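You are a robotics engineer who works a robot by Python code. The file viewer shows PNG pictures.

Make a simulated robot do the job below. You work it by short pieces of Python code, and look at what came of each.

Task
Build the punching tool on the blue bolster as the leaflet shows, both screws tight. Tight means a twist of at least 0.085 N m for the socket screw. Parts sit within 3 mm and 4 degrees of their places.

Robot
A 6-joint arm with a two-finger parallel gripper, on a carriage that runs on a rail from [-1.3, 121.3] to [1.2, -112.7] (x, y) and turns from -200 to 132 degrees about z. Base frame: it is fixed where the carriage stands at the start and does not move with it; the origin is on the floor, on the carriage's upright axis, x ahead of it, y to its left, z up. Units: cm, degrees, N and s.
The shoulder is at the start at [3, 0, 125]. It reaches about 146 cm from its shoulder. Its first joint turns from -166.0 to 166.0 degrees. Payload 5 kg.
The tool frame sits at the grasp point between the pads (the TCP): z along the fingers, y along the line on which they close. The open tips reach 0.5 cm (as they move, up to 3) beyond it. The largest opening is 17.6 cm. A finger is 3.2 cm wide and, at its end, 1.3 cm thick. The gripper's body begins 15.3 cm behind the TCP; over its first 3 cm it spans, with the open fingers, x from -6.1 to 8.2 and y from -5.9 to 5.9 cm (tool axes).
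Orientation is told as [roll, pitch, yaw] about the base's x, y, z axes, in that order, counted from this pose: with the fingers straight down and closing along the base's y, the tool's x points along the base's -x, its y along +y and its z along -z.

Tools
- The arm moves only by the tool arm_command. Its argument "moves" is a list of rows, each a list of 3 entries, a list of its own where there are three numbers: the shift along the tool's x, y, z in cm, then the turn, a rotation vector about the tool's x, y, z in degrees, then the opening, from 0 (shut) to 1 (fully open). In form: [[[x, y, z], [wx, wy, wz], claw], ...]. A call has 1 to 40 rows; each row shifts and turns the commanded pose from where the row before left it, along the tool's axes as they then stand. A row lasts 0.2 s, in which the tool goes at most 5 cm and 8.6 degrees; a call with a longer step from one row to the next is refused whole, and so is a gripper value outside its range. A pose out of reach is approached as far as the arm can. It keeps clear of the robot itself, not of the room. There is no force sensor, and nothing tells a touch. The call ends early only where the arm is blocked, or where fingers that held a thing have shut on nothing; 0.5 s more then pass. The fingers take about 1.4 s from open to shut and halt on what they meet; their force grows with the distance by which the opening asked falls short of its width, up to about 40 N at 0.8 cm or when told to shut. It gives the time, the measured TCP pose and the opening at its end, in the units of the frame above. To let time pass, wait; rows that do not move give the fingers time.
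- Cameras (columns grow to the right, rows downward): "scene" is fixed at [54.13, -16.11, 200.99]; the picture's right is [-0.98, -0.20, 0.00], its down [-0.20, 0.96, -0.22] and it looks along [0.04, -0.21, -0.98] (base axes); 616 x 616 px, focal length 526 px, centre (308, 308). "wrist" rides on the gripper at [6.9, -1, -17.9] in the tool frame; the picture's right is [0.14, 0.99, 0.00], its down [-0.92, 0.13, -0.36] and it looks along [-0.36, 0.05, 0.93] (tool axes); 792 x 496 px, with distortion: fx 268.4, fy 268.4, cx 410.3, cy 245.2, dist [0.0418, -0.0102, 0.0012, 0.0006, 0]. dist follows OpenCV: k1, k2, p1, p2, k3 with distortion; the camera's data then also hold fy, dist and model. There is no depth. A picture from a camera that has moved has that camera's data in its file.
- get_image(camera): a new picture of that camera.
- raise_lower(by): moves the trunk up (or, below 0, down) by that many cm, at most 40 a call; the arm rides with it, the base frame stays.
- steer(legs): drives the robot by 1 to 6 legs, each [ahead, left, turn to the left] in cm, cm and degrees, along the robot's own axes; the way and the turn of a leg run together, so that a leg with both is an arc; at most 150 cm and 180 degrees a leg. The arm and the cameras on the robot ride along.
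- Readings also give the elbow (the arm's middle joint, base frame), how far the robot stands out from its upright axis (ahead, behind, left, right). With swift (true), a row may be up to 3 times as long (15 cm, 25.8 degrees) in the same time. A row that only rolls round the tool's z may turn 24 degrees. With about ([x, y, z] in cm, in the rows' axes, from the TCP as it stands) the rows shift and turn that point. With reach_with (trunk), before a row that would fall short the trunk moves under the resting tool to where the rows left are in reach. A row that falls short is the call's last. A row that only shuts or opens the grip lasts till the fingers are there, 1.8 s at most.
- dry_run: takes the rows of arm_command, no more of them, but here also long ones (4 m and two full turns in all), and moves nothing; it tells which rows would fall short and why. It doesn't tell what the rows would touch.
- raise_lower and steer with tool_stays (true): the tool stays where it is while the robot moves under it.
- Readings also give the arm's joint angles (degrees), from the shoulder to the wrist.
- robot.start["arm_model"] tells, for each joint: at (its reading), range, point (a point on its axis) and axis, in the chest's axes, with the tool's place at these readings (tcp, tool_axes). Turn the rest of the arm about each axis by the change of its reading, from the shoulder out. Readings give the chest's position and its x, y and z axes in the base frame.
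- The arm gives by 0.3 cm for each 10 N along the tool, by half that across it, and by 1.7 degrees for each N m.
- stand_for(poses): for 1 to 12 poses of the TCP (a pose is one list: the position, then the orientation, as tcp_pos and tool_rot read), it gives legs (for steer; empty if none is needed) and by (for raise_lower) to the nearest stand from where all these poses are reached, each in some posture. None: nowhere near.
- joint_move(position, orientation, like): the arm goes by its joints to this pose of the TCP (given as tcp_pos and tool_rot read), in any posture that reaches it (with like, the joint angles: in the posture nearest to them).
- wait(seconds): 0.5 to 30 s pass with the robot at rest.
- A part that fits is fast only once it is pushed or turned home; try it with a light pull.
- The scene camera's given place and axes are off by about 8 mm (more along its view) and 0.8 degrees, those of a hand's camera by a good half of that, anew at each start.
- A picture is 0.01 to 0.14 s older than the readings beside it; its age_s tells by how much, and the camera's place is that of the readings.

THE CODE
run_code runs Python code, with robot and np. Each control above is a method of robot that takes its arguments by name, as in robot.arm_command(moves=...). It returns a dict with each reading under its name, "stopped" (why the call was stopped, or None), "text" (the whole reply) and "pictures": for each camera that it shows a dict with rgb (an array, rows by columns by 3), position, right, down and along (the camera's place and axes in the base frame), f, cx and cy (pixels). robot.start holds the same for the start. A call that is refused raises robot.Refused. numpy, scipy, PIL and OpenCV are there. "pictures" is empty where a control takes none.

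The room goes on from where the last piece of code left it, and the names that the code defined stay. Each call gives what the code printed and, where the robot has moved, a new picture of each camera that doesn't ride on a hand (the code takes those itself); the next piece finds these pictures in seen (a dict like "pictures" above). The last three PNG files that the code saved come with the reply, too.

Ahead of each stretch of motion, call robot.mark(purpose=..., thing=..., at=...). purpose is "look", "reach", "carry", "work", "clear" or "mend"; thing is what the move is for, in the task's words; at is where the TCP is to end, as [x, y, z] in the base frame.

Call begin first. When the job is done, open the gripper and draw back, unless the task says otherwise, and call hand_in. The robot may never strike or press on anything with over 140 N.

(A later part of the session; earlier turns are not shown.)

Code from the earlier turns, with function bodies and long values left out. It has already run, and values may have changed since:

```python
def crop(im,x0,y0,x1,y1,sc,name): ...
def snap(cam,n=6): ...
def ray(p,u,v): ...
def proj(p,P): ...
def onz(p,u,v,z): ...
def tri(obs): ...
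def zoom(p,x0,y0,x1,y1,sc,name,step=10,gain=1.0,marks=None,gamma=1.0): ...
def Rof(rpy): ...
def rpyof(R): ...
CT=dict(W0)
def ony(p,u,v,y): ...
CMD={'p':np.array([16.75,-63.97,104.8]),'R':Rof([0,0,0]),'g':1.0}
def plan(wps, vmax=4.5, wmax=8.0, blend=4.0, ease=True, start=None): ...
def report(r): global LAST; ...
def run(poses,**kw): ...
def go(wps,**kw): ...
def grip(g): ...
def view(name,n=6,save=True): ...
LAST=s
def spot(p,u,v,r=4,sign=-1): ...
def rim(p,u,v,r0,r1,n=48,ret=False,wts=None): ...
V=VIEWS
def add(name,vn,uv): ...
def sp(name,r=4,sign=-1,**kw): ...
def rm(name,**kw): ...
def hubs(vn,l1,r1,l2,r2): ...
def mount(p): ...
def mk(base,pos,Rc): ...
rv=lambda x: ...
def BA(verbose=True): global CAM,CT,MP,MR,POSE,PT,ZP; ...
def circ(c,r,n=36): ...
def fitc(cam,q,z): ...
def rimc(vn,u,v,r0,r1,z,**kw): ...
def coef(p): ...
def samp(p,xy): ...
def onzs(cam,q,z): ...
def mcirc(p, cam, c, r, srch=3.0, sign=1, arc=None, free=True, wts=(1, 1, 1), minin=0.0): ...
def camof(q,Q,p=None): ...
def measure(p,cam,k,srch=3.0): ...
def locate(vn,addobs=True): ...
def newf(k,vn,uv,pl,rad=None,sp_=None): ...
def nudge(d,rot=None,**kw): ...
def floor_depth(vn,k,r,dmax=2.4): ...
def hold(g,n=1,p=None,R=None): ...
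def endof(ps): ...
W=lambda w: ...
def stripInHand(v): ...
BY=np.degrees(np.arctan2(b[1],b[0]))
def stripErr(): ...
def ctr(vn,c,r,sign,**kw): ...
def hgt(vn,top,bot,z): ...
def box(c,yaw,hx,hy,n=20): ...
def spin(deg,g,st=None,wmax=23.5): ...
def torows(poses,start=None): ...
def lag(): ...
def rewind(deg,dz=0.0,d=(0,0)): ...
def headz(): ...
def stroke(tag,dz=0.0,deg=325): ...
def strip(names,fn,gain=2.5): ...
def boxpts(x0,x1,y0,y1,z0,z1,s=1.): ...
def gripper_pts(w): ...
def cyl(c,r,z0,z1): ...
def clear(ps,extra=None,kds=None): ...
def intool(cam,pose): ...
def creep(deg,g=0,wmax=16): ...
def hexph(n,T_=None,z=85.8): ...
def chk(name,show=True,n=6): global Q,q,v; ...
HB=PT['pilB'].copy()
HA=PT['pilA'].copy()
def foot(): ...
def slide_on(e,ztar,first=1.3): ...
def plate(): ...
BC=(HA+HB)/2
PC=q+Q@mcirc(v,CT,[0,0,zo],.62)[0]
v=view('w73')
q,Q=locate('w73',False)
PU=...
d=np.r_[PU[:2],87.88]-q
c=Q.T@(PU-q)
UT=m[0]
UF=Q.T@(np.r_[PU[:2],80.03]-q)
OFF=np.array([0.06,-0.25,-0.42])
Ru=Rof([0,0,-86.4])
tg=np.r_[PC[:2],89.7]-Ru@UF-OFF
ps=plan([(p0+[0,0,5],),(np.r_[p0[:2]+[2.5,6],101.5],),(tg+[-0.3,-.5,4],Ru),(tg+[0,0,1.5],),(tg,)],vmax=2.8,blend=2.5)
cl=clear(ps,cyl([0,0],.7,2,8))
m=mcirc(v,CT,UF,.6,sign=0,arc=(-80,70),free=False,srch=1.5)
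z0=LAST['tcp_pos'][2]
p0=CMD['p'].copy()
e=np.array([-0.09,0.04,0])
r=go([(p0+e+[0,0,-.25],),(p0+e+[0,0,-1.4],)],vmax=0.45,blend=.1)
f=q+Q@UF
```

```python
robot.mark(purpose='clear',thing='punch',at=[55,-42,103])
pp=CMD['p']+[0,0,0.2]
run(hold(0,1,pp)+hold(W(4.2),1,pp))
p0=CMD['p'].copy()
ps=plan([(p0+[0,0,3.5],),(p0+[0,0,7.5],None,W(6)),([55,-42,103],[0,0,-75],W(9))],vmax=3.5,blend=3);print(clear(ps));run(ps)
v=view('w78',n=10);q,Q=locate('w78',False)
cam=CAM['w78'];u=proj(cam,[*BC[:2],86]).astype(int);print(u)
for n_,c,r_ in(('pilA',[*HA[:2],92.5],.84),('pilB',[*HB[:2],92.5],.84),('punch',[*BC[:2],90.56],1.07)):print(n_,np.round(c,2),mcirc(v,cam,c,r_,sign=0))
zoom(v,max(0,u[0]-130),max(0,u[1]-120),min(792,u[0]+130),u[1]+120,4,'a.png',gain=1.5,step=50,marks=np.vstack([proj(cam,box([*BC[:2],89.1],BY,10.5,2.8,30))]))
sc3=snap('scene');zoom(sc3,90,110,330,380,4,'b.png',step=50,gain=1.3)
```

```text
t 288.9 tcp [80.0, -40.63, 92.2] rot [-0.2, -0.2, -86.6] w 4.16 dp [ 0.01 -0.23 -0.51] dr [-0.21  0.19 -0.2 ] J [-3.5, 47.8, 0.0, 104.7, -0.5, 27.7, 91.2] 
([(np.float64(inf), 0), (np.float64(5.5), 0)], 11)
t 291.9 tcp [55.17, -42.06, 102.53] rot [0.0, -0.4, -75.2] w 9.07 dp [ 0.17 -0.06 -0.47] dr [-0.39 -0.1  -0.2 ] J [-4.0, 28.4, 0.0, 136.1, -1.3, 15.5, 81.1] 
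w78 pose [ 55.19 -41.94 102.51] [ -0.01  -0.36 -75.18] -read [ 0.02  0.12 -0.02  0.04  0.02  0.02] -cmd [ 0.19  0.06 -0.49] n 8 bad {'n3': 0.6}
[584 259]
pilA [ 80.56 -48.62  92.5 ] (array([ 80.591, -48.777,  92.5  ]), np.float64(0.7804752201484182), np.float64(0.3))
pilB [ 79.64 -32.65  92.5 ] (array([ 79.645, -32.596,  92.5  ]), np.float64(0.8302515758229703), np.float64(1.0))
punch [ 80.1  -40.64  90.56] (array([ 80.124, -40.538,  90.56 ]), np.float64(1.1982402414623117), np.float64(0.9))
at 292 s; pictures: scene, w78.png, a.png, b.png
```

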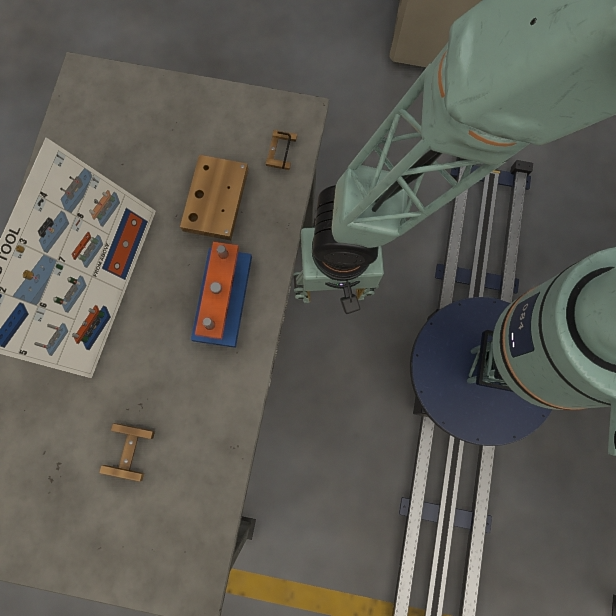

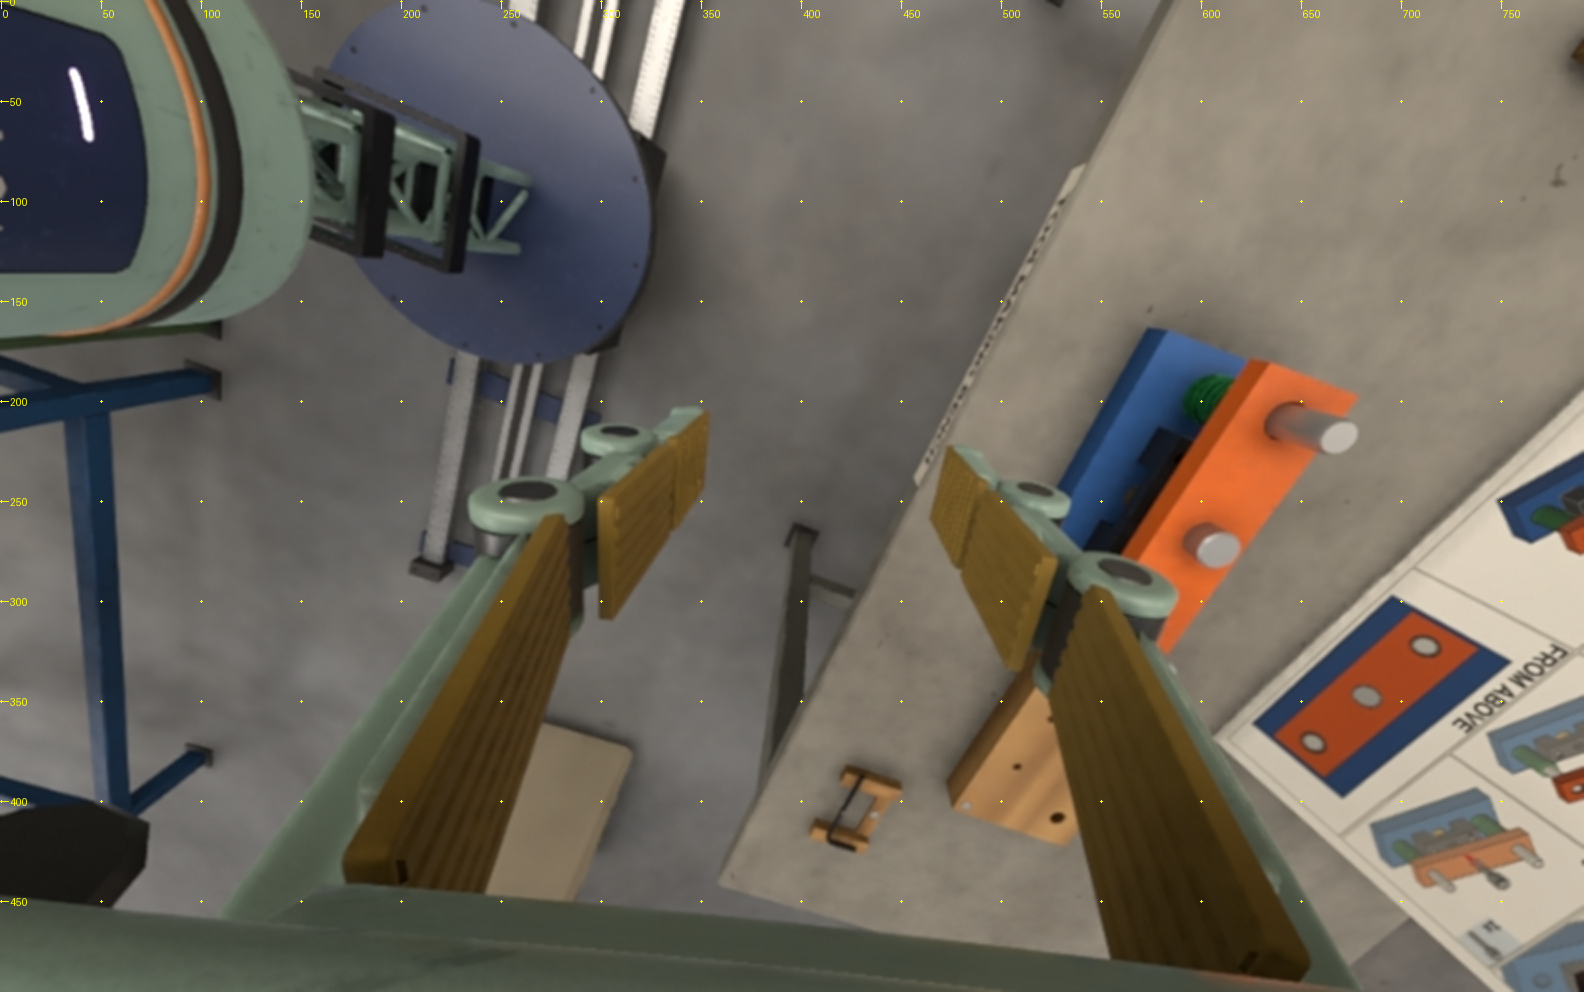

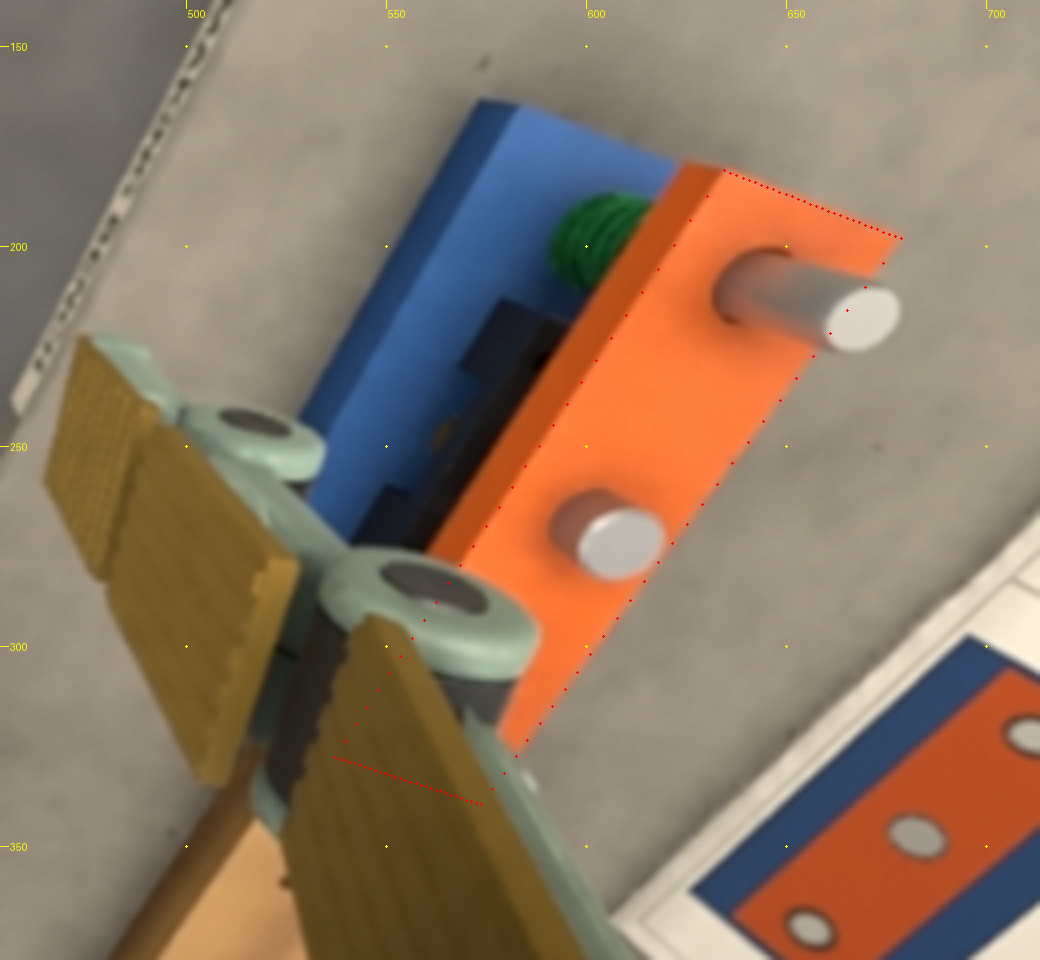

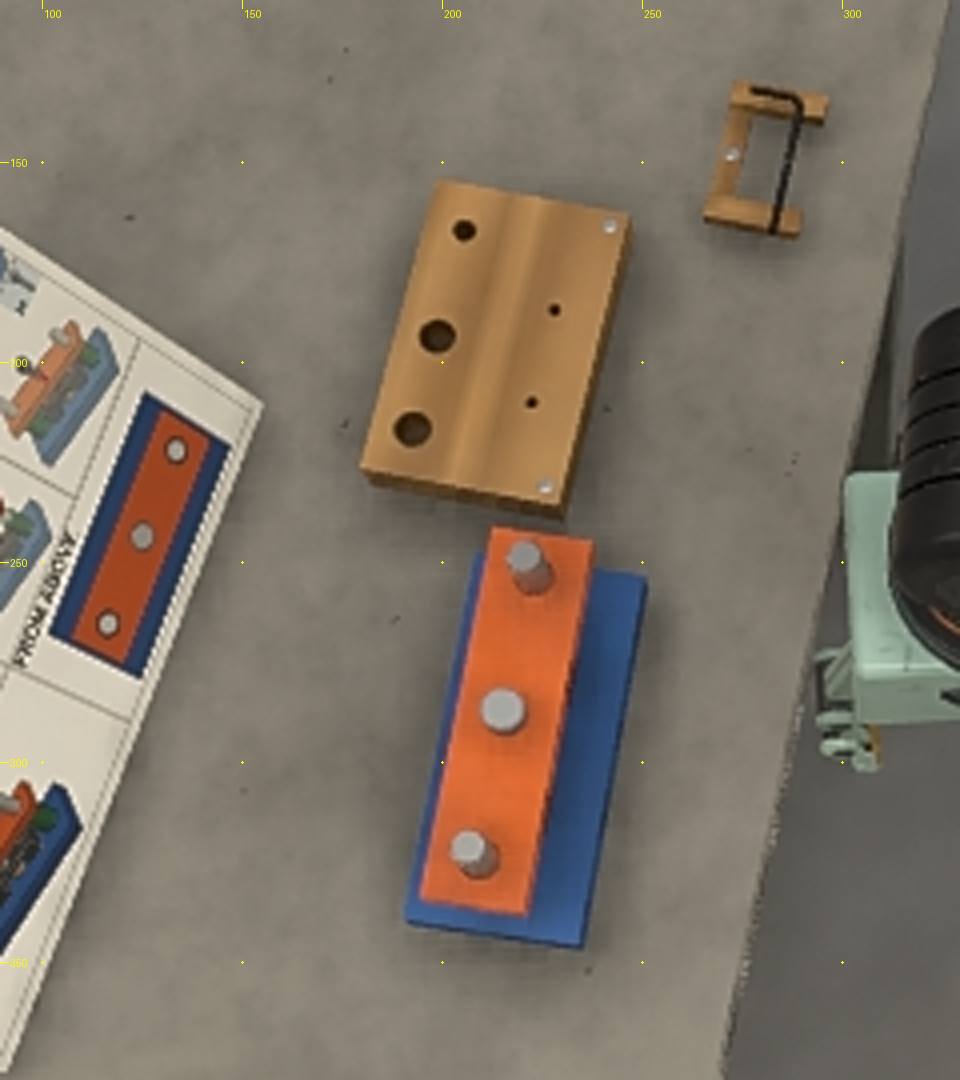

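Request:
hand_in()

```text
Handed in.
```

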